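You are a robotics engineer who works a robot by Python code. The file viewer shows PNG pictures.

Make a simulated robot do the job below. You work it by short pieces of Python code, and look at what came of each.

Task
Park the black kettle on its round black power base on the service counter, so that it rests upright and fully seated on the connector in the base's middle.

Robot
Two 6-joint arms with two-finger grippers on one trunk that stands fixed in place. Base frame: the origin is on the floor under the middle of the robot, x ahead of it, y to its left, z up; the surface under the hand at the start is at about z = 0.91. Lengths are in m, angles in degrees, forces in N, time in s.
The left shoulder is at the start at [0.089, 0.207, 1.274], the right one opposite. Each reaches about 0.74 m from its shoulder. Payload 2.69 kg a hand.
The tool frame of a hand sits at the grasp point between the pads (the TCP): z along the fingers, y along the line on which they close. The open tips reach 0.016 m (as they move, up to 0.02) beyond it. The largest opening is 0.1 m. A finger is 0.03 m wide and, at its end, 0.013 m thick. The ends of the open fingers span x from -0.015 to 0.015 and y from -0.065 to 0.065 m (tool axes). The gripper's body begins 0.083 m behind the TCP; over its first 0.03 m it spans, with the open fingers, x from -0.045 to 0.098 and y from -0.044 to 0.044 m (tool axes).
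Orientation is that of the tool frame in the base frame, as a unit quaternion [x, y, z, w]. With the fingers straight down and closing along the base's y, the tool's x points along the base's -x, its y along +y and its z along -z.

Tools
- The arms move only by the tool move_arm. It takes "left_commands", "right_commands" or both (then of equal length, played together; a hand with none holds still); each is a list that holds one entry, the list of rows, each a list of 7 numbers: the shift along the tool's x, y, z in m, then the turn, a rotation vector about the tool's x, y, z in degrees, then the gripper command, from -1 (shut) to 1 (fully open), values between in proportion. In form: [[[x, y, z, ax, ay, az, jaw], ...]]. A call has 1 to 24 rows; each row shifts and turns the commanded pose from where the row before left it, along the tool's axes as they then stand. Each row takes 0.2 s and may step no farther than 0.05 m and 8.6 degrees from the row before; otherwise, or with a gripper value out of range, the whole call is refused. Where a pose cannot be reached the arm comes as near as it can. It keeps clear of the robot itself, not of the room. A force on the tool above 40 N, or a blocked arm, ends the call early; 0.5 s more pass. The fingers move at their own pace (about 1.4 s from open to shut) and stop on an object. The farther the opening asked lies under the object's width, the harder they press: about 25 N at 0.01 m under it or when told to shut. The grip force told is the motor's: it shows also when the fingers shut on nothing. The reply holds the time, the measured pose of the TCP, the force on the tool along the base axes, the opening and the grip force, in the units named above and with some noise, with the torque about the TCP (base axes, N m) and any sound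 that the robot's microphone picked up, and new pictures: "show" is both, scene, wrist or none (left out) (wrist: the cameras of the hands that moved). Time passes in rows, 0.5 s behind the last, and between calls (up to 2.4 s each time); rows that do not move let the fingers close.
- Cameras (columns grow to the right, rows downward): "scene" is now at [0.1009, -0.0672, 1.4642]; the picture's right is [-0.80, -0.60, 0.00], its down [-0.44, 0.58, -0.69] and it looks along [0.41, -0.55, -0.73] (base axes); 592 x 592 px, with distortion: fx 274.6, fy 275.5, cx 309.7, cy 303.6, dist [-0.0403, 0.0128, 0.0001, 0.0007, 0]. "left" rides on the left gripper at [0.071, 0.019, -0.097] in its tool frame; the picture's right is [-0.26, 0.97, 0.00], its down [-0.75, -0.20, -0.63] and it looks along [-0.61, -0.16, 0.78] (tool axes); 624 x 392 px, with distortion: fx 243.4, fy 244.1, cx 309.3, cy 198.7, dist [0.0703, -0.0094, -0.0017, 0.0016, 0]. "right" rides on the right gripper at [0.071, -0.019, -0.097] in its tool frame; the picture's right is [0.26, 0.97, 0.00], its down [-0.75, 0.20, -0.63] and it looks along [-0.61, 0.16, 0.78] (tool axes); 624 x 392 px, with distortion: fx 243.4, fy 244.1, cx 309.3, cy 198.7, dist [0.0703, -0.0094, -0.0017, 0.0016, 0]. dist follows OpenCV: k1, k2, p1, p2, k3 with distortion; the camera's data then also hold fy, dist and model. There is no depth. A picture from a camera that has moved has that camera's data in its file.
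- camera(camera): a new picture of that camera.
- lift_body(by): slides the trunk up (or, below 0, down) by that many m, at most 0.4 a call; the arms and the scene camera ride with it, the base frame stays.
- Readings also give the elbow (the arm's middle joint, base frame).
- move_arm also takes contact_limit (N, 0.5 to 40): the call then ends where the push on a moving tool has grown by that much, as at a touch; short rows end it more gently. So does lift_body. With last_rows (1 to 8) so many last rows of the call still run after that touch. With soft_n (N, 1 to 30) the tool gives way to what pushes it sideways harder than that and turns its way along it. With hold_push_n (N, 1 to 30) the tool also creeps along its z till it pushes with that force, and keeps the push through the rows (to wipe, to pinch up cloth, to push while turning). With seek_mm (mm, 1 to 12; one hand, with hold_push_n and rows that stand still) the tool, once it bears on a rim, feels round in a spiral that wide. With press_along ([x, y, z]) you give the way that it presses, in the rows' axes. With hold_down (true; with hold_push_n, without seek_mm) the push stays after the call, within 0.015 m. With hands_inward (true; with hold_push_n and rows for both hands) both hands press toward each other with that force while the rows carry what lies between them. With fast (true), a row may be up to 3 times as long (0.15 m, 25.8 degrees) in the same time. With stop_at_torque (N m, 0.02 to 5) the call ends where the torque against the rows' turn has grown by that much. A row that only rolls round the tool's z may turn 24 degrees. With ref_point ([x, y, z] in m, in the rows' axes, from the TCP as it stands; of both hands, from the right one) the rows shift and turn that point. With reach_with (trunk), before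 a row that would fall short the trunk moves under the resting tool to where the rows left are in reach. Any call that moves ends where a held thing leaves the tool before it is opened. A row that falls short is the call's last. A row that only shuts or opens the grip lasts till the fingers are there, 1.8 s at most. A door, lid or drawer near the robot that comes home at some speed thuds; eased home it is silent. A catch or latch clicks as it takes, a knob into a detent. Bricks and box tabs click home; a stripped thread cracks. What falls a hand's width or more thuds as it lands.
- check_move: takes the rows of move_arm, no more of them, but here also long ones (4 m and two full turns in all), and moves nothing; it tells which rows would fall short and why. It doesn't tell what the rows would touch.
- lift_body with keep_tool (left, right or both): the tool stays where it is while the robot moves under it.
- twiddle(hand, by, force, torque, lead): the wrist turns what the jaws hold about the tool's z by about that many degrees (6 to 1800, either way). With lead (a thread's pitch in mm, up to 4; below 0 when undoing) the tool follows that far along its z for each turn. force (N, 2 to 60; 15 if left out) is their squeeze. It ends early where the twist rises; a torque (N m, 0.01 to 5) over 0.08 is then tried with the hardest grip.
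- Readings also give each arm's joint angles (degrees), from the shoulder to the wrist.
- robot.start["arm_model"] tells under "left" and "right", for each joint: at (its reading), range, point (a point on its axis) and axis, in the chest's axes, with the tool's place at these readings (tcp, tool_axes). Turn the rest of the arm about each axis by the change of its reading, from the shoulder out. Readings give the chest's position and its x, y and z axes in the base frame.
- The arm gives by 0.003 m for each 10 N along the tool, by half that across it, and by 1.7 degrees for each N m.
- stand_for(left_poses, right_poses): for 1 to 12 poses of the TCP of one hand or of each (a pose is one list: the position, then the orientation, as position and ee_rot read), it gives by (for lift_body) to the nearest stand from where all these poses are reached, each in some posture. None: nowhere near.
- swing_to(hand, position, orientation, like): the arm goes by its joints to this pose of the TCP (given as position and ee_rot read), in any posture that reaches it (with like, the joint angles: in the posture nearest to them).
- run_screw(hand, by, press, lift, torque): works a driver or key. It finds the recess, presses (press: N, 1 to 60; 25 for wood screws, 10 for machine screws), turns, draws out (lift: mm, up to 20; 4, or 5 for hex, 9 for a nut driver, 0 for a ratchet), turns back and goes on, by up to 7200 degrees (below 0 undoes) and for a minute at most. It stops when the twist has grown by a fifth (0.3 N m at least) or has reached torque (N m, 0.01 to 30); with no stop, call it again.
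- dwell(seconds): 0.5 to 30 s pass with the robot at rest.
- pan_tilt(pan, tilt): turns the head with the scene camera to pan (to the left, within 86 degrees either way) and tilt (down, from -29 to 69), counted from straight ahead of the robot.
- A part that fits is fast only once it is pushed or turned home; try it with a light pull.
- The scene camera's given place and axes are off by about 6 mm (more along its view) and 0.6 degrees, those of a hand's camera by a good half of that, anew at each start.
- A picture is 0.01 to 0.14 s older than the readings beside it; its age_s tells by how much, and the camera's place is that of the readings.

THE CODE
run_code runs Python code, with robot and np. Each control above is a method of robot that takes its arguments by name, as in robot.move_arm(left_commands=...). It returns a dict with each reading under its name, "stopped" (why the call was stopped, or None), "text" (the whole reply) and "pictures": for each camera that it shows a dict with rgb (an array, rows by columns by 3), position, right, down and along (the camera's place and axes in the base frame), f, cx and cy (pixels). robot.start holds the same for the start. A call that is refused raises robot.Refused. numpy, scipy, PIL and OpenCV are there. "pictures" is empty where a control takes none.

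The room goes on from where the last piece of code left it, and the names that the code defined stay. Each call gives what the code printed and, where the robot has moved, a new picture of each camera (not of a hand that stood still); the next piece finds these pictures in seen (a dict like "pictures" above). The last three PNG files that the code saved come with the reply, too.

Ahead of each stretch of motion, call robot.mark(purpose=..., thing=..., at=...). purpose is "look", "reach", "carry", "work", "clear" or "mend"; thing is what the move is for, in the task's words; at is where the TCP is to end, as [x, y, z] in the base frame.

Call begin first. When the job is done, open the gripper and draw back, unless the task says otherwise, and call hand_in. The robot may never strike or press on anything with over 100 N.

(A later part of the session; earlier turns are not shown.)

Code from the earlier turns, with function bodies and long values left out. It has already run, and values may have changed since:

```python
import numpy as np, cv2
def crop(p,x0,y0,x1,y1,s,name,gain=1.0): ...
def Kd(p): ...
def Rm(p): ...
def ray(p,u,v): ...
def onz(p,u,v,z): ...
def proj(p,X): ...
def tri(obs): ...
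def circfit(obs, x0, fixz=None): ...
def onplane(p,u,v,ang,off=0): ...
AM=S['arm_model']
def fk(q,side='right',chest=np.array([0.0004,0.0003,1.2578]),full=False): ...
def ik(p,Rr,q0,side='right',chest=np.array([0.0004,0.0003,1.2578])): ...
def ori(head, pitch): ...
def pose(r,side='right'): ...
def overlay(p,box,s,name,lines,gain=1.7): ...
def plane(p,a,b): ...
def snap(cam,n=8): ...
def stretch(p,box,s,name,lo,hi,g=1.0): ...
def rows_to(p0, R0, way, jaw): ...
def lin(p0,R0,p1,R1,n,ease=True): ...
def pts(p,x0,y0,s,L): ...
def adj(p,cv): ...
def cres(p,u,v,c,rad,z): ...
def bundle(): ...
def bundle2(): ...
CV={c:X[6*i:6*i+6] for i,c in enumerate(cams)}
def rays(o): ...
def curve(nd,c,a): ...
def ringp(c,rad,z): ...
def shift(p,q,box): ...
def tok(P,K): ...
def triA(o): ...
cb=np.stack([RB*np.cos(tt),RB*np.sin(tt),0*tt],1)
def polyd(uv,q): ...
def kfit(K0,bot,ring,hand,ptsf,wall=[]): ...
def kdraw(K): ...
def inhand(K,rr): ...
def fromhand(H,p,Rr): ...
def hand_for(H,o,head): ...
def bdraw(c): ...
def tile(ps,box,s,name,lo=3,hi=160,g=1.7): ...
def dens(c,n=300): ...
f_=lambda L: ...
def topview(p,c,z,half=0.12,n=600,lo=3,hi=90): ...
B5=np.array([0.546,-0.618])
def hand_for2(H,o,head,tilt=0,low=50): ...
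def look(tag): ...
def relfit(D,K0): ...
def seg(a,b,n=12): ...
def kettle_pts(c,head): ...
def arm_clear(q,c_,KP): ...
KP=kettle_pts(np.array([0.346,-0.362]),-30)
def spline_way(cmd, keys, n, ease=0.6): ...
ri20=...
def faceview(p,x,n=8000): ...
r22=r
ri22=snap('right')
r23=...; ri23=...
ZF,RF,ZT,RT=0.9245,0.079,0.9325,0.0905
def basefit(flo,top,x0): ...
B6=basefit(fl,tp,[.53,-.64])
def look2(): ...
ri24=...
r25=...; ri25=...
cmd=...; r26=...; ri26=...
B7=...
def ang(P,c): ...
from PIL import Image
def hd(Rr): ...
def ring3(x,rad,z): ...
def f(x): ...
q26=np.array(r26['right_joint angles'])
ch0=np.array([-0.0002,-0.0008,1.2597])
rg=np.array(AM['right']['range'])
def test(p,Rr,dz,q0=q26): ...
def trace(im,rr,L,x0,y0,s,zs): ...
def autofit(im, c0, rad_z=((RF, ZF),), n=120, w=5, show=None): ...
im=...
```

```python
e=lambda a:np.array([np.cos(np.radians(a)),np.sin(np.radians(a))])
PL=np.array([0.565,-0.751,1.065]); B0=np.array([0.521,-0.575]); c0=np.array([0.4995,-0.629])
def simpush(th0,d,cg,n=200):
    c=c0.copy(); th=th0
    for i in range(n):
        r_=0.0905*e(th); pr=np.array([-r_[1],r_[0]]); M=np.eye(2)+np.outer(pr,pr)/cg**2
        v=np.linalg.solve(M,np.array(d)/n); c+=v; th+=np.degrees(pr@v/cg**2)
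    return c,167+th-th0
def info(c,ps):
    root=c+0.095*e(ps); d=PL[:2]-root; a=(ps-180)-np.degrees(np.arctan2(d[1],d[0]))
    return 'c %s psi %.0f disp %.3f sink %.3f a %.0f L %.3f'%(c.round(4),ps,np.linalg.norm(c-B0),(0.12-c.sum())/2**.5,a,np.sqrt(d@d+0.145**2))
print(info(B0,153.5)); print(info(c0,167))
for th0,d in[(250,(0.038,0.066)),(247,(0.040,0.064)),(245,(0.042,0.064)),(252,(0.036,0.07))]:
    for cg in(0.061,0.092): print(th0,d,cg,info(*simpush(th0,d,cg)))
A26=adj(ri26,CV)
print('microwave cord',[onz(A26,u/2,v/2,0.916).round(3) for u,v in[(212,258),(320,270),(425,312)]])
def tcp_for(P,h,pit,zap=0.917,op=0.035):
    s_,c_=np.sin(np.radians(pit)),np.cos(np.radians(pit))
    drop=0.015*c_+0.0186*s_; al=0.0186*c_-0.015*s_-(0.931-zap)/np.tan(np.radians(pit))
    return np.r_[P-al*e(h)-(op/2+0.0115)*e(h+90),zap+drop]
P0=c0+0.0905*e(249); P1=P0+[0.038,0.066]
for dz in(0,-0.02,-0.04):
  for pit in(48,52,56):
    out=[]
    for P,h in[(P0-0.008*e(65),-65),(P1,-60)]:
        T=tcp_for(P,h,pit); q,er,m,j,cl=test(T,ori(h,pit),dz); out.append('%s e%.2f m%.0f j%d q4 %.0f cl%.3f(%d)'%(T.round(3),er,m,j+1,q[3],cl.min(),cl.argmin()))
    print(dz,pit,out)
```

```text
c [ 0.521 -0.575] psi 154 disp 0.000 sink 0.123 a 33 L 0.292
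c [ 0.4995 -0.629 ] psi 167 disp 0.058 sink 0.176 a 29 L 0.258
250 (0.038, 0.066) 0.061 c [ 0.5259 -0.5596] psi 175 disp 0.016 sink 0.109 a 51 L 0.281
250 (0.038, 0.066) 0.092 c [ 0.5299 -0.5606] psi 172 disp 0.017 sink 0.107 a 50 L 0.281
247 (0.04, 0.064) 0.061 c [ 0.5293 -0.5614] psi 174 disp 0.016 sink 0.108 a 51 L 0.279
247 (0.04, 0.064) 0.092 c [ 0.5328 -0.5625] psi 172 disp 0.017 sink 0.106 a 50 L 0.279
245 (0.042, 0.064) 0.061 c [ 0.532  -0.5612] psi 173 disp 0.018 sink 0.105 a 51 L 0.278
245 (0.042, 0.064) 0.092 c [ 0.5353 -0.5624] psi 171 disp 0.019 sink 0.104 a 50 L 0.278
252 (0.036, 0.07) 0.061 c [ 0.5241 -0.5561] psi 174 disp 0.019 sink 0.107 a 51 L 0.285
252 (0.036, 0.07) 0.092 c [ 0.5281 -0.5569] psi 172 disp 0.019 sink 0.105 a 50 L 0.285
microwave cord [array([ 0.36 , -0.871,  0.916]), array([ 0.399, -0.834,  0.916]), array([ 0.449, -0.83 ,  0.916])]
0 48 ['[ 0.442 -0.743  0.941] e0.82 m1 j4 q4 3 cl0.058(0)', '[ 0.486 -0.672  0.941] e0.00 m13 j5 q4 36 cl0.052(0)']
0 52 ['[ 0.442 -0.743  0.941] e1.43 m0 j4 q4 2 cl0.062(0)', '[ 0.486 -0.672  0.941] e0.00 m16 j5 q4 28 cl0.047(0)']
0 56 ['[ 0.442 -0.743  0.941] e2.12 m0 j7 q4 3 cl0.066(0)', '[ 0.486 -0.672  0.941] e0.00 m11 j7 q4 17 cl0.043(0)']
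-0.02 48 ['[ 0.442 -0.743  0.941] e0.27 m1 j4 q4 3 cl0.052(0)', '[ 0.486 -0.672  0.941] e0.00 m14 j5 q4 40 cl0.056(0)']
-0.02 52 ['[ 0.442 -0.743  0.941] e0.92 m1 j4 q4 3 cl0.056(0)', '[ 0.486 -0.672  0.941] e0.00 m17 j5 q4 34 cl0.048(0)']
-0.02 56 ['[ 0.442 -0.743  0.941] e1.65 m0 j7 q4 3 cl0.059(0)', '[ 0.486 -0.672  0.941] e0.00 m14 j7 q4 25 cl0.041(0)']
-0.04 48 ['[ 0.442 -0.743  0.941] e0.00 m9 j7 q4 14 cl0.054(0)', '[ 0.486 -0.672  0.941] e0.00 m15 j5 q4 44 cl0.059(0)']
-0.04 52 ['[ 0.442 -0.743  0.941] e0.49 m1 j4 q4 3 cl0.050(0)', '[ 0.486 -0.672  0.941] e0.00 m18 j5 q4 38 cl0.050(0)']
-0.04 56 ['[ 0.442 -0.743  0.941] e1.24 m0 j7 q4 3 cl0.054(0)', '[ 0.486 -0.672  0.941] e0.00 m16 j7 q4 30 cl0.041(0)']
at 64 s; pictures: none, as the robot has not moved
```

```python
th0=251; dpush=np.array([0.037,0.072]); DZ=-0.06; pit=52
P0=c0+0.0905*e(th0); Pa=P0-0.008*e(66); P1=P0+dpush
Ta,T1=tcp_for(Pa,-65,pit,0.919),tcp_for(P1,-60,pit,0.919)
for dz in(-0.06,-0.07):
  for T,h in[(Ta,-65),(0.5*(Ta+T1),-62.5),(T1,-60)]:
    q,er,m,j,cl=test(T,ori(h,pit),dz); print(dz,T.round(4),'e%.2f'%er,q.round(0),cl.round(3))
for cg in(0.061,0.092): print(info(*simpush(th0,dpush,cg)))
l_=snap('left',2); Image.fromarray(l_['rgb']).resize((1248,784)).save('t1.png')
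print(cmd[0],hd(cmd[1]))
```

```text
-0.06 [ 0.4446 -0.743   0.9429] e0.18 [  47.   67.    0.    3. -142.   43. -171.] [0.045 0.05  0.083 0.158 0.24  0.164]
-0.06 [ 0.4657 -0.7042  0.9429] e0.00 [  34.   66.    0.   32. -143.   56. -155.] [0.055 0.061 0.087 0.127 0.21  0.132]
-0.06 [ 0.4868 -0.6655  0.9429] e0.00 [  31.   64.    0.   44. -146.   62. -148.] [0.055 0.058 0.068 0.099 0.183 0.101]
-0.07 [ 0.4446 -0.743   0.9429] e0.03 [  48.   67.    0.    3. -142.   44. -171.] [0.043 0.048 0.082 0.159 0.241 0.165]
-0.07 [ 0.4657 -0.7042  0.9429] e0.00 [  34.   67.    0.   33. -143.   58. -154.] [0.056 0.063 0.088 0.127 0.21  0.132]
-0.07 [ 0.4868 -0.6655  0.9429] e0.00 [  31.   65.    0.   45. -145.   64. -148.] [0.056 0.06  0.069 0.099 0.183 0.101]
c [ 0.526  -0.5541] psi 174 disp 0.022 sink 0.105 a 51 L 0.286
c [ 0.5297 -0.555 ] psi 171 disp 0.022 sink 0.103 a 50 L 0.286
[ 0.45  -0.652  0.994] (np.float64(-61.99999999999999), np.float64(58.00000000000001))
at 64 s; pictures: t1.png
```

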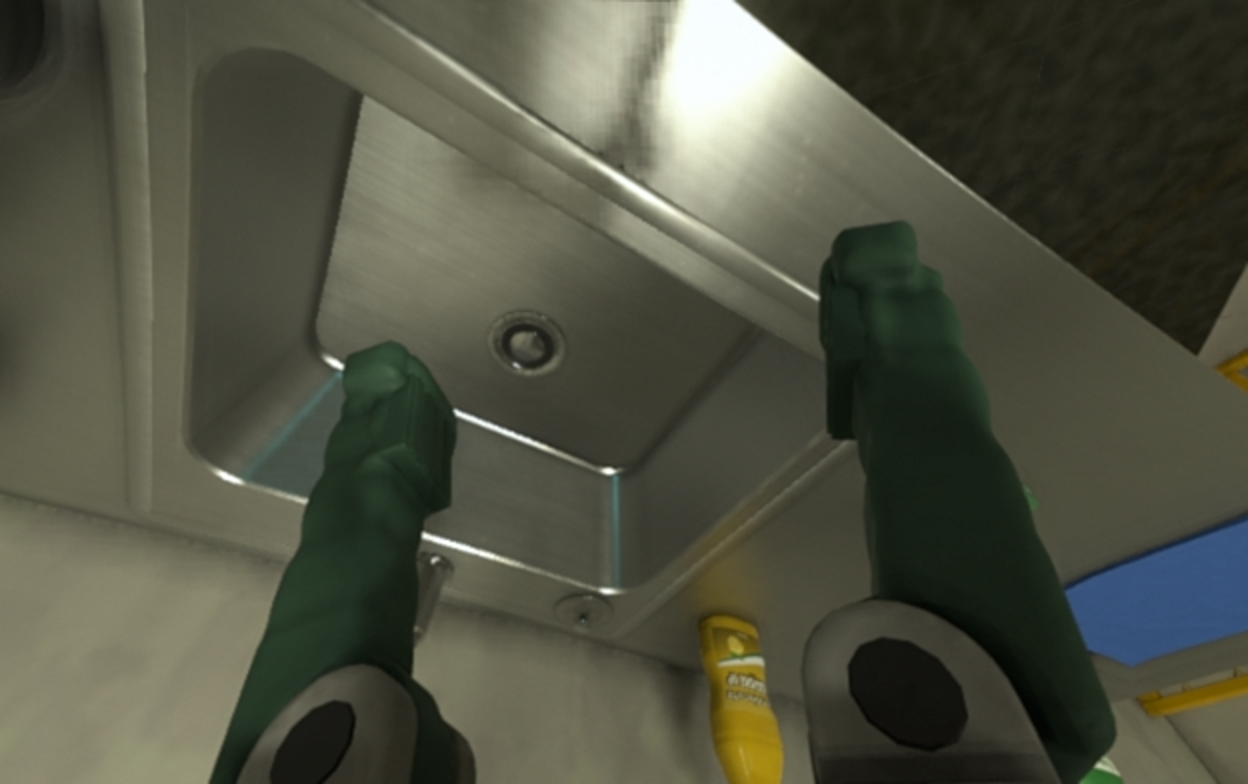

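```python
pit=50; DZ=-0.08
Ta,T1=tcp_for(Pa,-66,pit,0.919),tcp_for(P1,-60,pit,0.919)
for T,h,pp_ in[(cmd[0],-62,58),(Ta,-66,pit),(0.5*(Ta+T1),-63,pit),(T1,-60,pit)]:
    q,er,m,j,cl=test(T,ori(h,pp_),DZ); print(np.round(T,4),'e%.2f'%er,q.round(0),cl.round(3))
robot.mark(purpose='mend',thing='power base',at=[float(v) for v in Ta])
r27=robot.lift_body(by=DZ,keep_tool='right'); print(r27['text'])
```

```text
[ 0.45  -0.652  0.994] e0.00 [  28.   75.    0.   56. -134.   79. -144.] [0.084 0.098 0.094 0.104 0.17  0.09 ]
[ 0.4442 -0.7424  0.9429] e0.00 [  38.   69.    0.   21. -142.   51. -160.] [0.053 0.059 0.097 0.153 0.238 0.162]
[ 0.4655 -0.7039  0.9429] e0.00 [  32.   68.    0.   38. -144.   59. -150.] [0.063 0.07  0.09  0.121 0.207 0.13 ]
[ 0.4867 -0.6654  0.9429] e0.00 [  30.   66.    0.   49. -146.   64. -145.] [0.062 0.066 0.07  0.093 0.18  0.1  ]
time_s: 66.0
left_position: [0.5224, -0.0608, 1.0442]
left_ee_rot: [0.0, 1.0, 0.0, 0.0]
left_force: [-0.2, 0.3, 0.3]
left_torque: [0.02, 0.01, 0.0]
left_grip_width: 0.0998
left_gripper_force: 0.0
left_joint angles: [86.4, -5.8, 0.0, 36.1, -164.0, 115.0, -149.3]
left_elbow: [0.3543, 0.0953, 1.176]
right_position: [0.4497, -0.6537, 0.9941]
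right_ee_rot: [0.494, 0.824, -0.144, 0.236]
right_force: [-0.6, 0.0, 0.9]
right_torque: [0.02, 0.0, -0.02]
right_grip_width: 0.0346
right_gripper_force: 0.1
right_joint angles: [27.5, 75.1, 0.0, 55.9, -134.1, 78.6, -144.4]
right_elbow: [0.1741, -0.4801, 1.1355]
trunk travel left (down, up): [-0.738, 0.202]
chest position: [0.0009, 0.0001, 1.1808]
chest axes: [[1.0, 0.0, -0.0001], [0.0, 1.0, 0.0003], [0.0001, -0.0003, 1.0]]
head pan, tilt: [-52.9, 46.7]
at 66 s; pictures: scene, left
```

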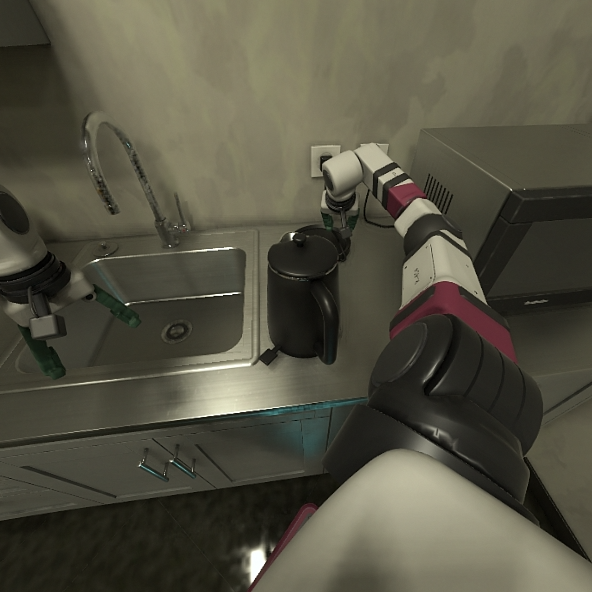

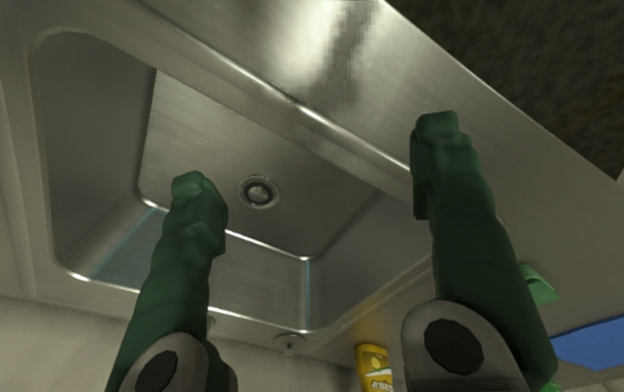

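```python
keys=[(np.array([0.446,-0.715,0.982]),ori(-65,53)),(np.array([0.4442,-0.7415,0.962]),ori(-66,50.5)),(Ta,ori(-66,pit))]
way=spline_way(cmd,keys,9); rows=rows_to(*cmd,way,-0.3)
c=robot.check_move(right_commands=[rows]); print(c['text'])
if c['text'].startswith('every row'):
    r28=robot.move_arm(right_commands=[rows]); cmd=way[-1]; print(r28['text']); ri28,s28=look2(); print(autofit(ri28,c0))
```

```text
every row is in reach
time_s: 68.7
left_position: [0.5232, -0.0594, 1.0445]
left_ee_rot: [0.0, 1.0, 0.0, 0.0]
left_force: [0.4, -1.1, 0.3]
left_torque: [0.0, 0.03, 0.02]
left_grip_width: 0.0998
left_gripper_force: 0.0
left_joint angles: [86.1, -5.8, 0.0, 36.6, -164.1, 115.2, -149.3]
left_elbow: [0.3553, 0.0935, 1.176]
right_position: [0.4422, -0.7446, 0.9418]
right_ee_rot: [0.509, 0.791, -0.187, 0.284]
right_force: [0.5, 0.4, 0.0]
right_torque: [0.01, 0.0, -0.02]
right_grip_width: 0.0346
right_gripper_force: 0.0
right_joint angles: [38.6, 68.8, 0.0, 19.8, -142.3, 51.0, -160.8]
right_elbow: [0.2139, -0.4629, 1.1327]
right joints allow a turn about the tool's z of: [330.0, -10.0]
trunk travel left (down, up): [-0.738, 0.202]
chest position: [0.001, 0.0, 1.1808]
chest axes: [[1.0, 0.0, -0.0003], [0.0, 1.0, 0.0003], [0.0003, -0.0003, 1.0]]
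head pan, tilt: [-52.9, 46.7]
(array([ 0.502 , -0.6335]), np.float32(47.36036))
at 69 s; pictures: scene, right, a.png, b.png
```

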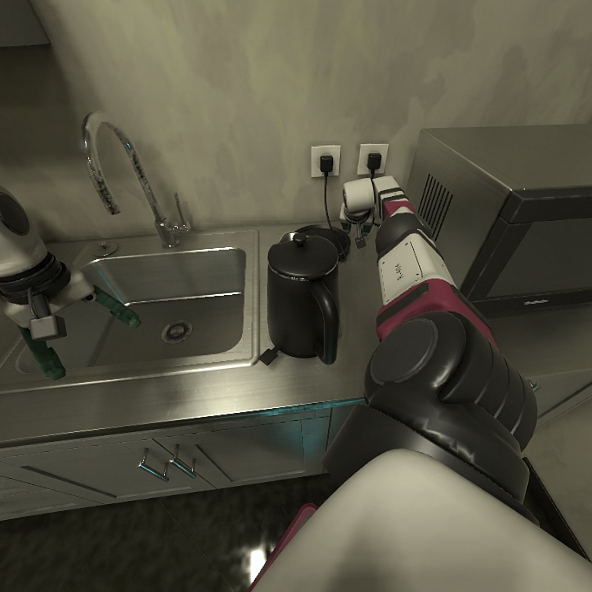

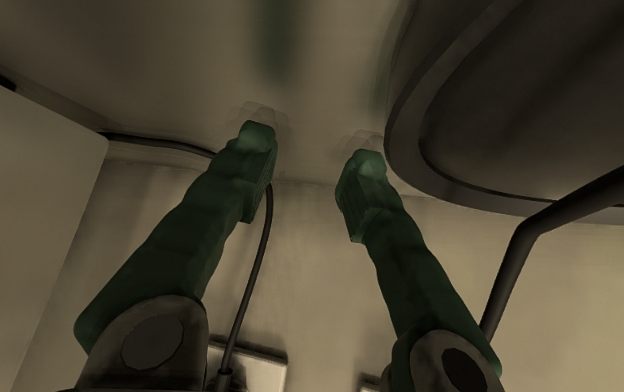

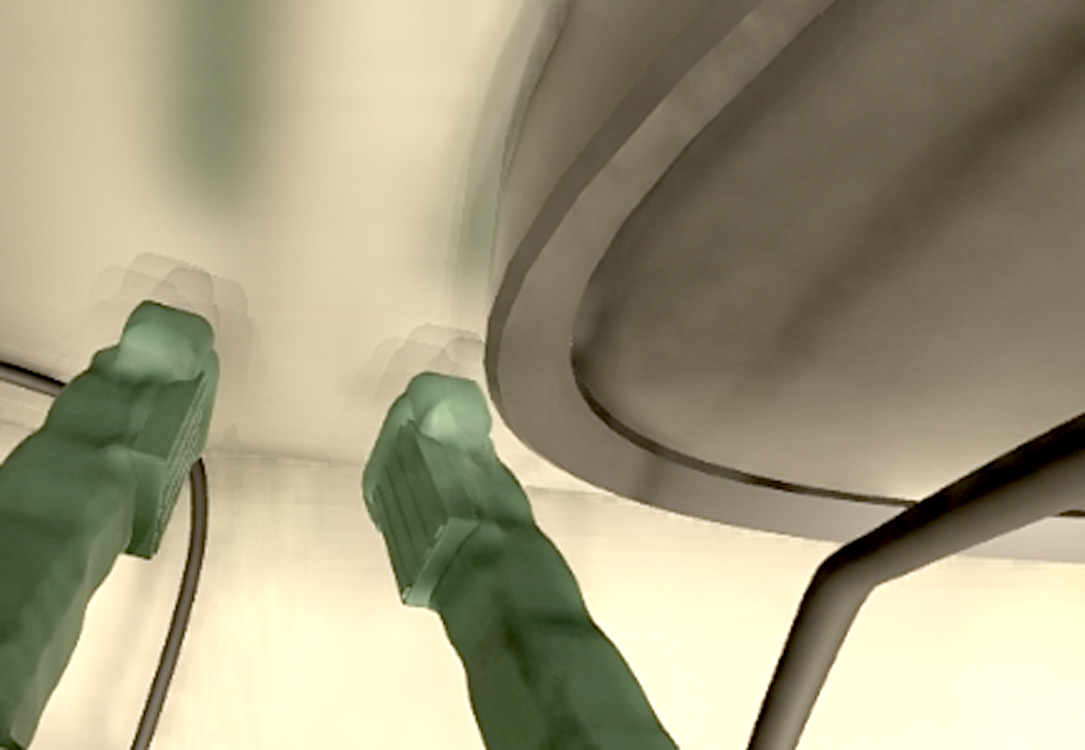

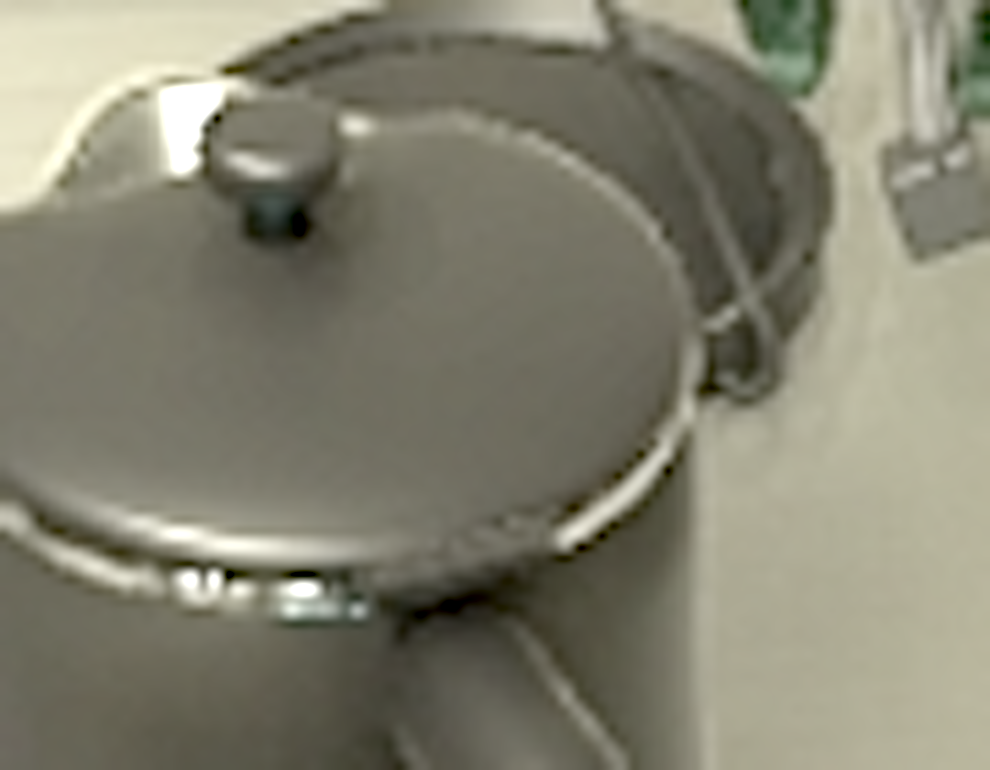

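```python
A28,S28=adj(ri28,CV),adj(s28,CV)
stretch(s28,(305,165,365,270),9,'t1.png',3,130,1.7)
stretch(ri28,(424,120,624,392),3.5,'t2.png',3,110,1.7)
cr28=pts(ri28,190,0,2.5,[(1083,456),(1000,497),(920,537),(850,572),(815,650),(775,745)])
cs28=pts(s28,275,225,11,[(605,5),(630,60),(670,130),(710,205),(745,280),(770,345)])
cr26=pts(ri26,0,0,2,[(626,2),(634,80),(646,160),(660,235),(675,285),(682,340),(686,450),(678,540),(660,610)])
def curve_tri(Aa,La,Ab,Lb):
    Cb=np.array([[u,v] for _,u,v in Lb]); 
    for _,u,v in La:
        o=np.array(Aa['position']); r_=ray(Aa,u,v); ts=np.linspace(0.04,0.35,1200); P=o+ts[:,None]*r_
        uv=proj(Ab,P); d=np.array([abs(polyd(Cb,w)) for w in uv]); i=d.argmin(); print(P[i].round(4),'res %.1f'%d[i],'r %.3f'%np.linalg.norm(P[i,:2]-c0))
curve_tri(A28,cr28,S28,cs28); print(); curve_tri(A28,cr28,A26,cr26)
```

```text
[ 0.465  -0.6577  0.9481] res 0.0 r 0.045
[ 0.4736 -0.6634  0.9489] res 0.0 r 0.043
[ 0.4838 -0.6709  0.9504] res 0.0 r 0.045
[ 0.4964 -0.6802  0.9523] res 0.0 r 0.051
[ 0.515  -0.6895  0.9619] res 0.0 r 0.062
[ 0.5482 -0.706   0.9792] res 0.0 r 0.091

[ 0.4655 -0.6578  0.9479] res 0.1 r 0.045
[ 0.476  -0.6637  0.9482] res 0.1 r 0.042
[ 0.4878 -0.6717  0.9495] res 0.1 r 0.044
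[ 0.4996 -0.681   0.9517] res 0.1 r 0.052
[ 0.5105 -0.6882  0.9623] res 0.0 r 0.060
[ 0.5254 -0.6984  0.9786] res 0.0 r 0.074
at 69 s; pictures: t1.png, t2.png
```

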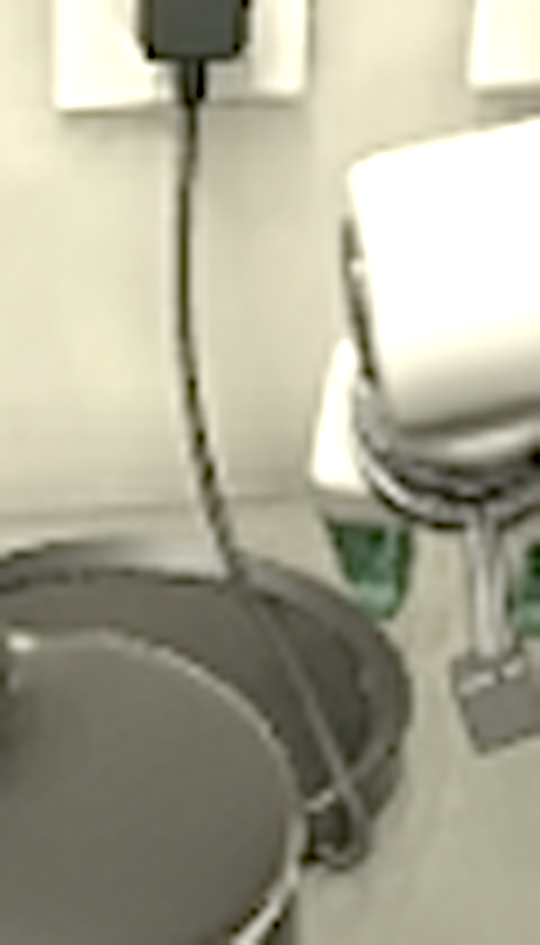

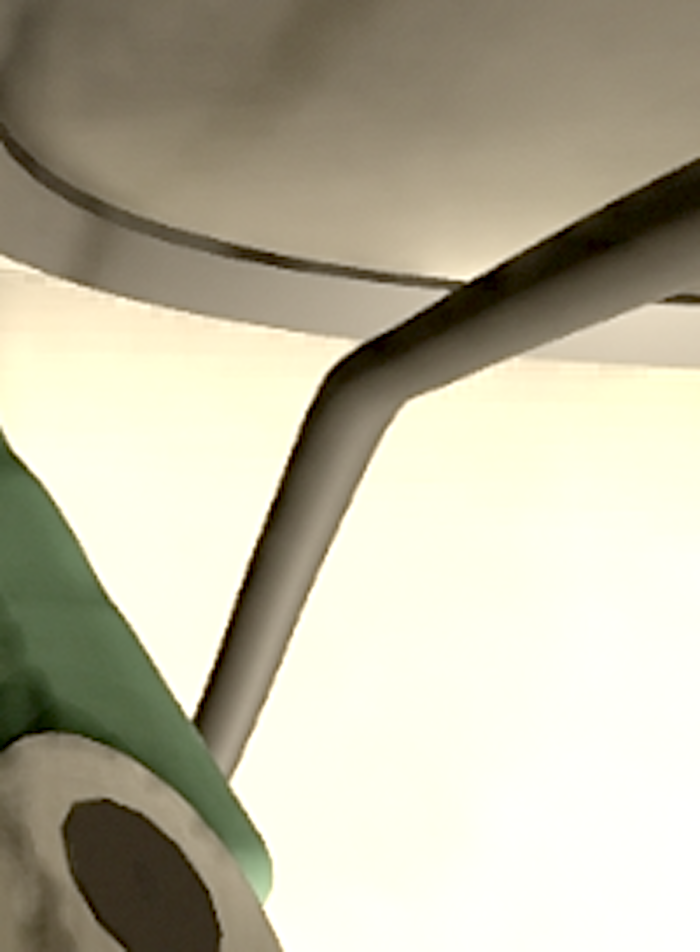

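```python
T1=tcp_for(P0+np.array([0.037,0.064]),-61,pit,0.9195)
way=lin(*cmd,T1,ori(-61,pit),10); rows=rows_to(*cmd,way,-0.3)
c=robot.check_move(right_commands=[rows]); print(c['text'],T1)
robot.mark(purpose='mend',thing='power base',at=[float(v) for v in T1])
r29=robot.move_arm(right_commands=[rows],contact_limit=9); print(r29['text'])
cmd=way[-1] if r29['stopped'] is None else pose(r29)
ri29,s29=look2(); print(autofit(ri29,[0.528,-0.565]))
```

```text
every row is in reach [ 0.4861 -0.6727  0.9434]
time_s: 72.5
left_position: [0.5228, -0.06, 1.0442]
left_ee_rot: [0.0, 1.0, 0.0, 0.0]
left_force: [0.2, -0.6, -0.6]
left_torque: [-0.02, -0.02, -0.02]
left_grip_width: 0.0998
left_gripper_force: 0.0
left_joint angles: [86.0, -5.8, 0.0, 36.6, -164.2, 115.3, -149.3]
left_elbow: [0.3553, 0.0935, 1.176]
right_position: [0.4837, -0.6728, 0.9446]
right_ee_rot: [0.479, 0.808, -0.172, 0.297]
right_force: [0.2, -2.1, 3.2]
right_torque: [0.05, -0.08, -0.03]
right_grip_width: 0.0346
right_gripper_force: 0.0
right_joint angles: [30.7, 66.2, 0.0, 46.4, -146.2, 63.4, -145.5]
right_elbow: [0.2, -0.4626, 1.1082]
right joints allow a turn about the tool's z of: [310.0, -20.0]
trunk travel left (down, up): [-0.738, 0.202]
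chest position: [0.0004, 0.0002, 1.1808]
chest axes: [[1.0, -0.0001, 0.0003], [0.0001, 1.0, 0.0002], [-0.0003, -0.0002, 1.0]]
head pan, tilt: [-52.9, 46.7]
(array([ 0.514 , -0.5625]), np.float32(15.465034))
at 72 s; pictures: scene, right, a.png, b.png
```

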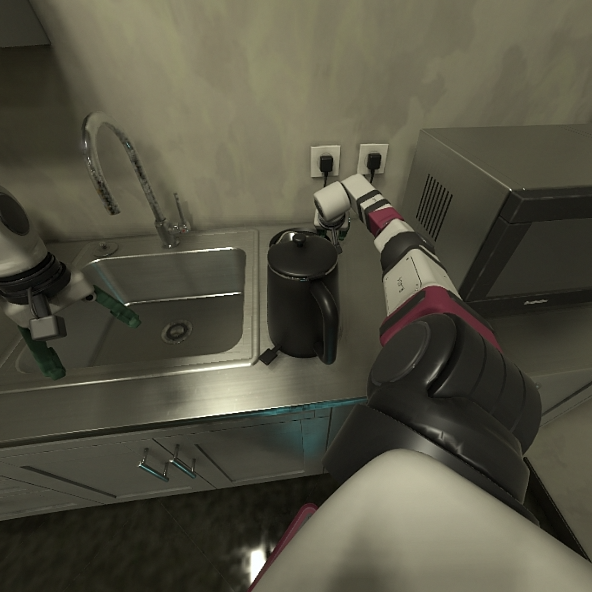

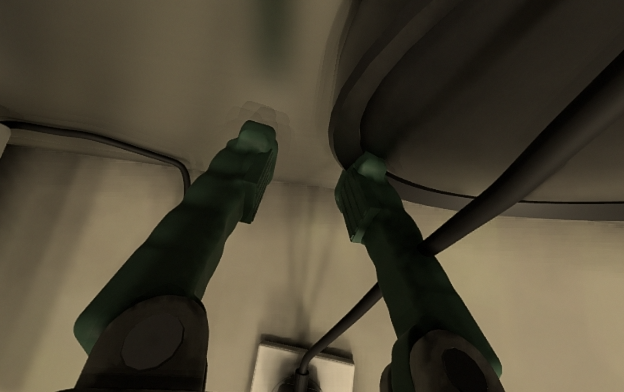

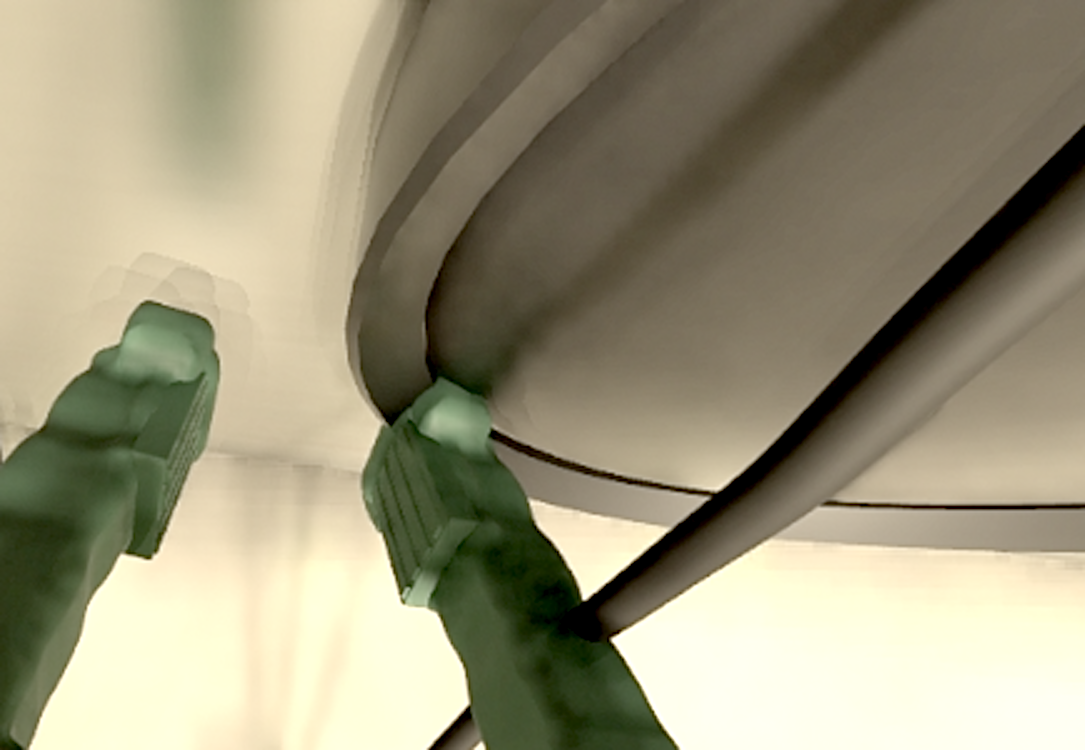

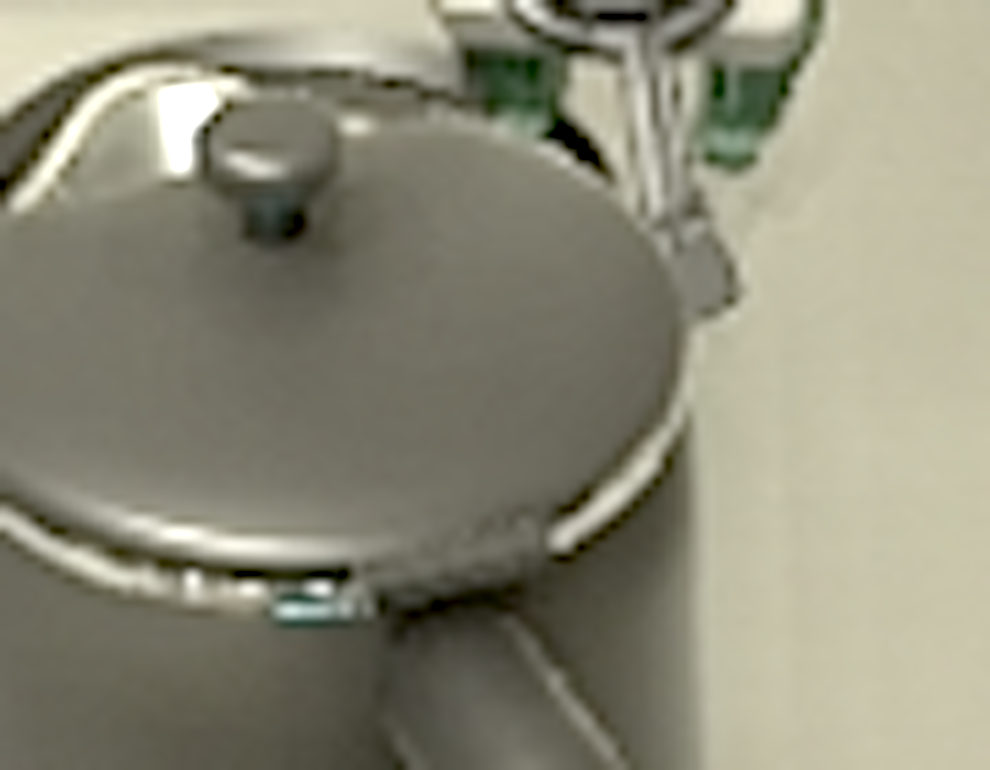

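```python
stretch(ri29,(300,100,470,320),5,'t1.png',3,100,1.7)
A29=adj(ri29,CV)
fl=pts(ri29,190,0,2.5,[(427,320),(445,250),(560,459),(620,478),(700,492),(850,504),(950,507),(1070,505)])
tp=pts(ri29,190,0,2.5,[(347,330),(356,385),(375,245),(450,130),(560,5),(560,506),(640,523),(800,542),(950,549),(1070,550)])
c29=basefit(fl,tp,[0.52,-0.58]); print(info(c29,172))
overlay(A29,(290,0,624,260),3.5,'t2.png',[(ringp(c29,RF,ZF),(255,0,255)),(ringp(c29,RT,ZT),(0,255,0))],gain=2.2)
p29,R29=pose(r29)
for nm,v in[('tip near corner',[0.015,0.024,0.016]),('tip mid',[0,0.024,0.016]),('edge+1cm',[0.012,0.030,0.006])]:
    P=p29+R29@v; print(nm,P.round(4),np.linalg.norm(P[:2]-c29).round(4),proj(A29,P).round(0))
```

```text
[ 0.535  -0.5857] [ 0.0106 -0.0066] 0.0124 [-0.2 -1.8  1.  -0.4 -0.9 -1.3 -1.9 -1.9  0.1  0.4  1.   0.4 -0.7  0.9
  0.1 -0.5 -0.2  0.3]
c [ 0.535  -0.5857] psi 172 disp 0.018 sink 0.121 a 47 L 0.261
code5:22: RuntimeWarning: invalid value encountered in cast
  cv2.polylines(im,[np.round(uv*16).astype(np.int32)],False,col,1,cv2.LINE_AA,4)
tip near corner [ 0.5043 -0.6602  0.9229] 0.0806 [[364. 151.]]
tip mid [ 0.5098 -0.6702  0.9325] 0.0882 [[353. 176.]]
edge+1cm [ 0.5075 -0.6537  0.9325] 0.0733 [[377. 169.]]
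at 72 s; pictures: t1.png, t2.png
```

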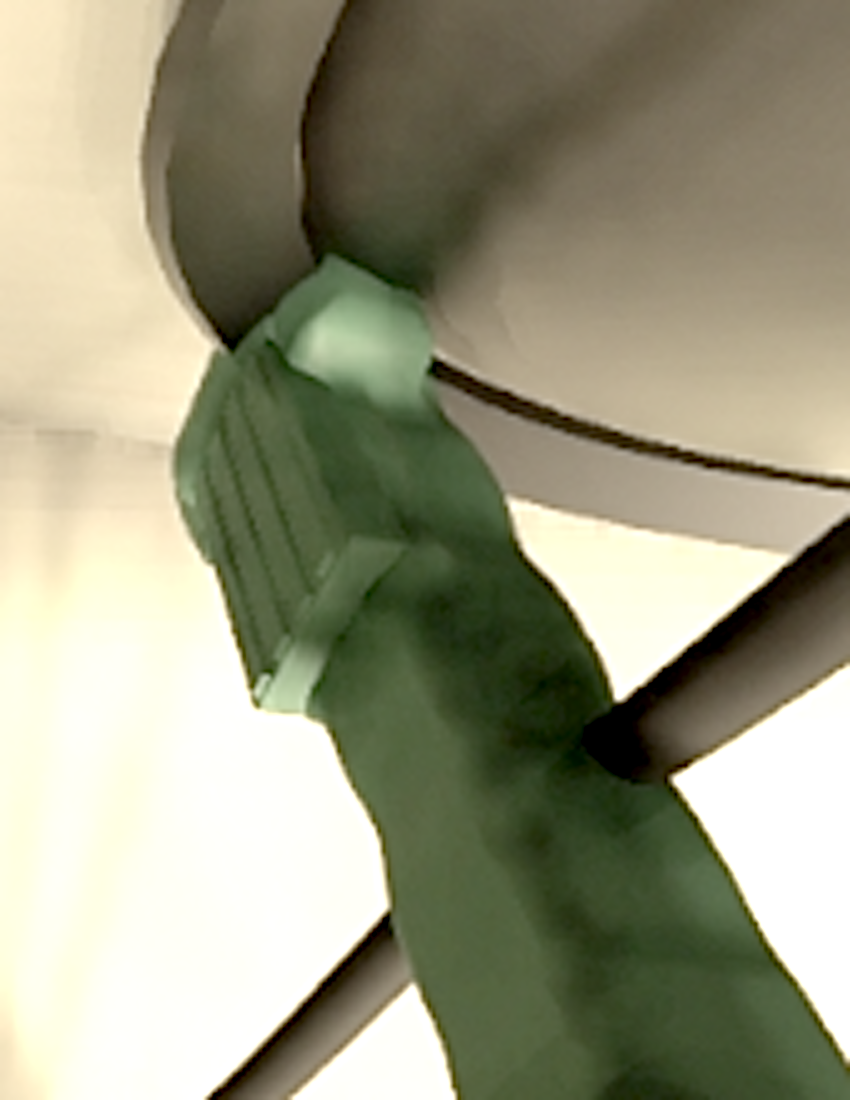

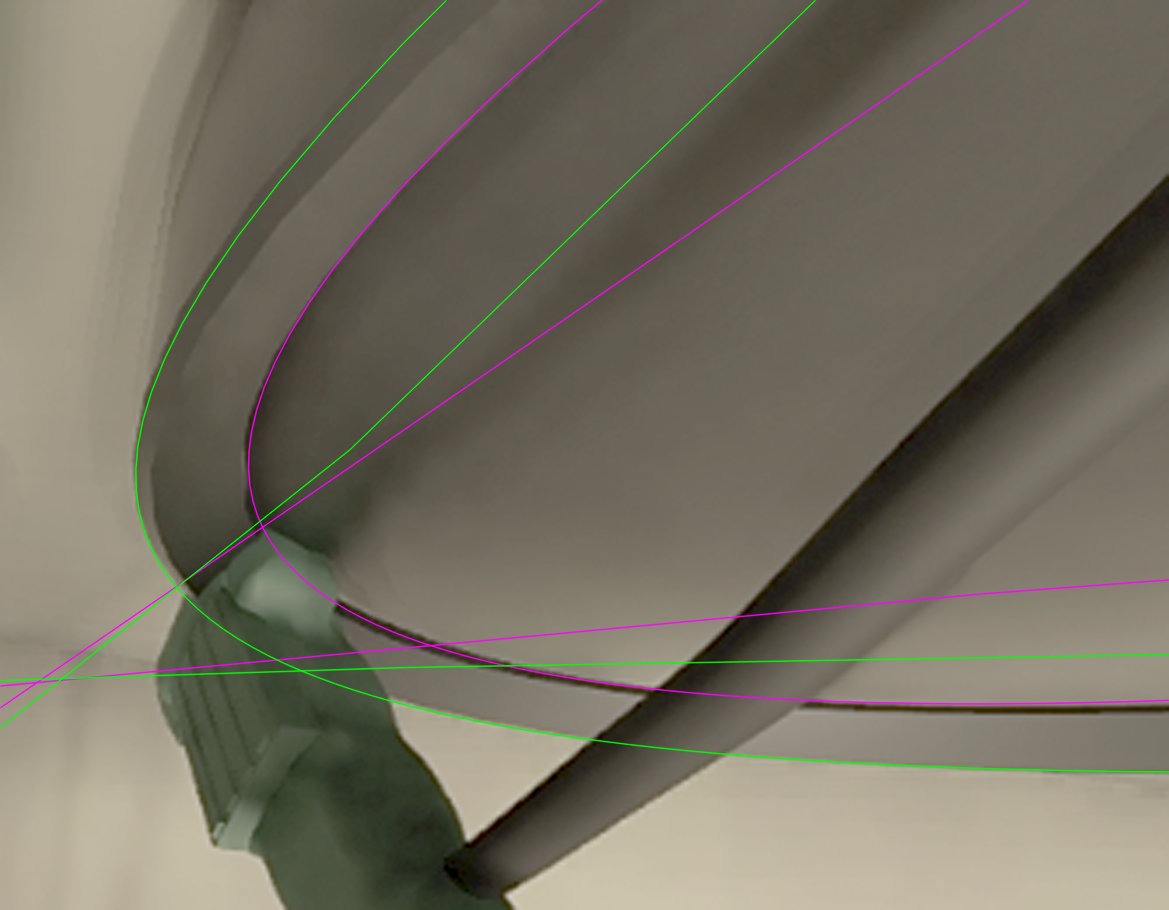

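```python
stretch(ri29,(400,0,624,290),3.5,'t1.png',3,80,1.8)
def edge_line(A,E1,E2,rad):
    # 3D line of a cylinder from its two silhouette lines
    n=[]
    for E in(E1,E2):
        r_=np.array([ray(A,u,v) for _,u,v in E]); n.append(np.linalg.svd(r_)[2][-1])
    m1=np.mean([ray(A,u,v) for _,u,v in E1],0); m2=np.mean([ray(A,u,v) for _,u,v in E2],0)
    if n[0]@m2<0: n[0]*=-1
    if n[1]@m1<0: n[1]*=-1
    d=np.cross(*n); d/=np.linalg.norm(d)
    return np.array(A['position'])+np.linalg.solve(np.array([n[0],n[1],d]),[rad,rad,0]),d
def mid_depth(A,a,b,rad):
    r1,r2=ray(A,*a[1:]),ray(A,*b[1:]); an=np.arccos(r1@r2); m=(r1+r2)/np.linalg.norm(r1+r2); return np.array(A['position'])+m*rad/np.sin(an/2)
E1=pts(ri28,424,120,3.5,[(698,158),(600,212),(500,268),(420,312)]); E2=pts(ri28,424,120,3.5,[(698,283),(620,315),(530,352),(450,383)])
for rad in(0.003,0.0035):
    o,d=edge_line(A28,E1,E2,rad); print(rad,o.round(4),d.round(3),[(o+d*(x-o[0])/d[0]).round(4) for x in(0.465,0.49)])
```

```text
0.003 [ 0.4104 -0.6181  0.9415] [-0.806  0.583 -0.101] [array([ 0.465 , -0.6576,  0.9483]), array([ 0.49  , -0.6757,  0.9514])]
0.0035 [ 0.415  -0.6127  0.936 ] [-0.806  0.583 -0.101] [array([ 0.465 , -0.6488,  0.9423]), array([ 0.49  , -0.6669,  0.9454])]
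at 72 s; pictures: t1.png
```

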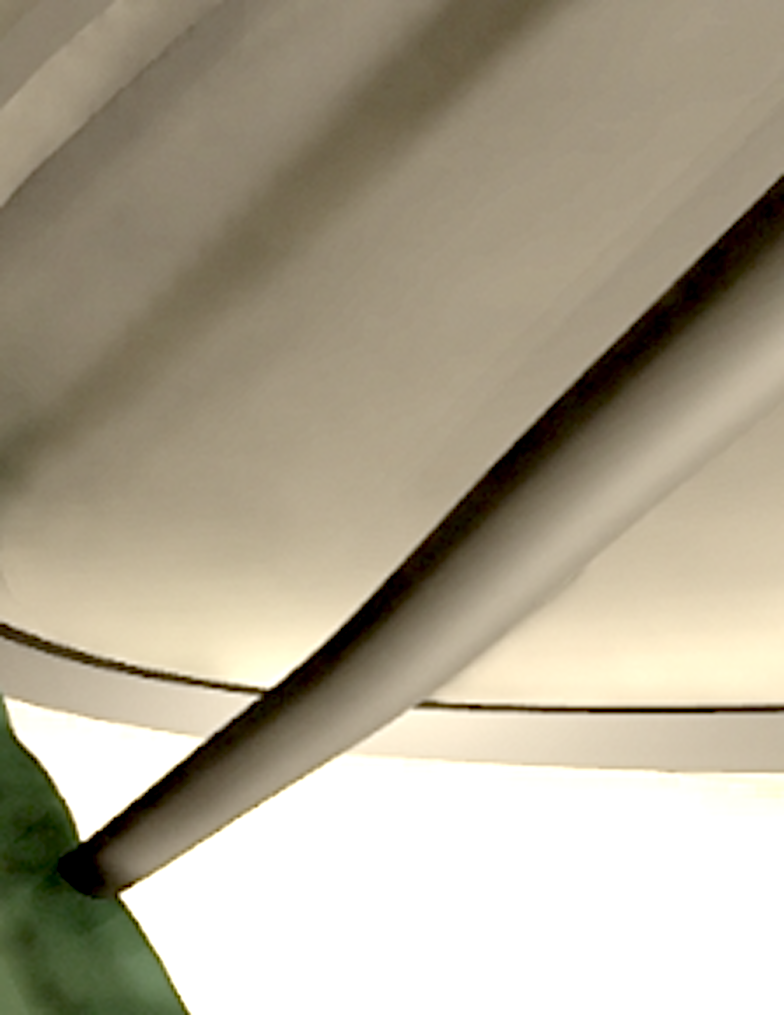

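```python
E1=pts(ri29,400,0,3.5,[(782,178),(700,261),(600,362),(500,464),(420,552)]); E2=pts(ri29,400,0,3.5,[(782,402),(700,468),(600,553),(520,621)])
o,d=edge_line(A29,E1,E2,0.003); d*=np.sign(d[0]); print(o,d,np.degrees(np.arctan2(d[1],d[0])))
for s_ in np.arange(-0.04,0.08,0.01):
    P=o+d*s_; v=P[:2]-c29; print(P.round(4),'r %.4f th %.1f'%(np.linalg.norm(v),np.degrees(np.arctan2(v[1],v[0]))%360),proj(A29,P).round(0))
E1=pts(ri29,400,0,3.5,[(265,692),(200,742),(140,792),(85,843)]); E2=pts(ri29,400,0,3.5,[(345,754),(260,806),(190,850),(125,890)])
o2,d2=edge_line(A29,E1,E2,0.003); d2*=np.sign(d2[0]); print(o2,d2,np.degrees(np.arctan2(d2[1],d2[0])))
for s_ in np.arange(0.03,0.12,0.01):
    P=o2+d2*s_; print(P.round(4),proj(A29,P).round(0),(R29.T@(P-p29)).round(4))
# same for ri28
E1=pts(ri28,424,120,3.5,[(698,158),(600,212),(500,268),(420,312)]); E2=pts(ri28,424,120,3.5,[(698,283),(620,315),(530,352),(450,383)])
o,d=edge_line(A28,E1,E2,0.003); d*=np.sign(d[0])
for s_ in np.arange(-0.01,0.04,0.01):
    P=o+d*s_; v=P[:2]-[0.502,-0.6335]; print('28',P.round(4),'r %.4f th %.1f'%(np.linalg.norm(v),np.degrees(np.arctan2(v[1],v[0]))%360))
```

```text
[ 0.4598 -0.5734  0.9349] [ 0.6018 -0.6578  0.4529] -47.5449649177555
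[ 0.4358 -0.5471  0.9168] r 0.1064 th 158.8 [[ 429196. -474251.]]
[ 0.4418 -0.5537  0.9213] r 0.0985 th 161.1 [[-82197767.  80878675.]]
[ 0.4478 -0.5603  0.9259] r 0.0908 th 163.8 [[-14832.  13213.]]
[ 0.4538 -0.5669  0.9304] r 0.0833 th 166.9 [[ 715. -101.]]
[ 0.4598 -0.5734  0.9349] r 0.0761 th 170.8 [[ 825. -114.]]
[ 0.4659 -0.58    0.9394] r 0.0693 th 175.3 [[697.  14.]]
[ 0.4719 -0.5866  0.944 ] r 0.0631 th 180.8 [[610.  95.]]
[ 0.4779 -0.5932  0.9485] r 0.0576 th 187.5 [[554. 147.]]
[ 0.4839 -0.5997  0.953 ] r 0.0530 th 195.4 [[515. 184.]]
[ 0.4899 -0.6063  0.9576] r 0.0495 th 204.6 [[487. 210.]]
[ 0.496  -0.6129  0.9621] r 0.0476 th 214.9 [[466. 231.]]
[ 0.502  -0.6195  0.9666] r 0.0472 th 225.7 [[449. 248.]]
[ 0.4445 -0.5669  0.9439] [ 0.7067 -0.6661  0.2383] -43.30558474171174
[ 0.4657 -0.5869  0.951 ] [[607. 120.]] [ 0.0601  0.0257 -0.0589]
[ 0.4728 -0.5936  0.9534] [[546. 163.]] [ 0.0515  0.0287 -0.0547]
[ 0.4798 -0.6002  0.9558] [[507. 191.]] [ 0.043   0.0317 -0.0506]
[ 0.4869 -0.6069  0.9582] [[480. 210.]] [ 0.0344  0.0347 -0.0464]
[ 0.494  -0.6135  0.9606] [[460. 224.]] [ 0.0258  0.0377 -0.0423]
[ 0.501  -0.6202  0.9629] [[445. 235.]] [ 0.0172  0.0407 -0.0381]
[ 0.5081 -0.6269  0.9653] [[433. 244.]] [ 0.0086  0.0437 -0.034 ]
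[ 0.5152 -0.6335  0.9677] [[424. 251.]] [ 0.      0.0467 -0.0298]
[ 0.5223 -0.6402  0.9701] [[416. 257.]] [-0.0086  0.0497 -0.0257]
28 [ 0.4023 -0.6123  0.9405] r 0.1019 th 168.0
28 [ 0.4104 -0.6181  0.9415] r 0.0929 th 170.5
28 [ 0.4184 -0.624   0.9425] r 0.0841 th 173.5
28 [ 0.4265 -0.6298  0.9435] r 0.0756 th 177.2
28 [ 0.4345 -0.6356  0.9445] r 0.0675 th 181.8
at 72 s; pictures: none, as the robot has not moved
```

```python
cs=pts(s28,305,165,9,[(192,62),(191,100),(186,150),(182,220),(181,290),(187,360),(199,440),(214,510),(235,575),(262,620),(300,700),(335,775),(358,825),(360,850)])
cr=pts(ri26,0,0,2,[(626,2),(634,80),(646,160),(660,235),(675,285),(682,340),(686,450),(683,500),(678,540),(668,580),(658,620),(653,646),(651,680)])
def tri2(Aa,La,Ab,Lb,tmax=0.45):
    Cb=np.array([[u,v] for _,u,v in Lb]); out=[]
    for _,u,v in La:
        o=np.array(Aa['position']); r_=ray(Aa,u,v); ts=np.linspace(0.04,tmax,1500); P=o+ts[:,None]*r_
        uv=proj(Ab,P); d=np.array([abs(polyd(Cb,w)) for w in uv]); i=d.argmin(); print(P[i].round(4),'res %.1f'%d[i]); out.append(P[i])
    return np.array(out)
_=tri2(A26,cr,S28,cs)
# plug strain relief: top and bottom ends
def triP(obs):
    M=np.zeros((3,3)); b=np.zeros(3)
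    for A,u,v in obs:
        r_=ray(A,u,v); Pm=np.eye(3)-np.outer(r_,r_); M+=Pm; b+=Pm@np.array(A['position'])
    X_=np.linalg.solve(M,b); return X_,[np.round(proj(A,X_)[0]-[u,v],1) for A,u,v in obs]
print(triP([(A26,*pts(ri26,0,0,2,[(652,646)])[0][1:]),(S28,*pts(s28,305,165,9,[(191,100)])[0][1:]),(A29,303,372),(adj(ri20,CV),*pts(ri20,200,0,3,[(102,962)])[0][1:])]))
stretch(ri29,(240,270,420,392),5,'t1.png',3,130,1.5)
stretch(ri26,(280,100,400,392),3.5,'t2.png',3,130,1.7)
```

```text
[ 0.4201 -0.6262  0.9335] res 0.0
[ 0.4314 -0.6362  0.9337] res 0.0
[ 0.446  -0.6466  0.9376] res 0.0
[ 0.4622 -0.6562  0.9456] res 0.0
[ 0.4733 -0.6594  0.955 ] res 0.0
[ 0.4987 -0.6793  0.9564] res 0.0
[ 0.5217 -0.6942  0.9895] res 0.0
[ 0.5332 -0.7042  1.0061] res 0.0
[ 0.5418 -0.7131  1.0207] res 0.0
[ 0.5502 -0.7249  1.0364] res 0.0
[ 0.5564 -0.7348  1.053 ] res 0.0
[ 0.5567 -0.7367  1.0634] res 0.0
[ 0.5542 -0.7336  1.0754] res 0.0
(array([ 0.5628, -0.7441,  1.0641]), [array([-0.5, -0.5]), array([-0.4, -0. ]), array([0.8, 0.2]), array([-1.6,  0.2])])
at 72 s; pictures: t1.png, t2.png
```

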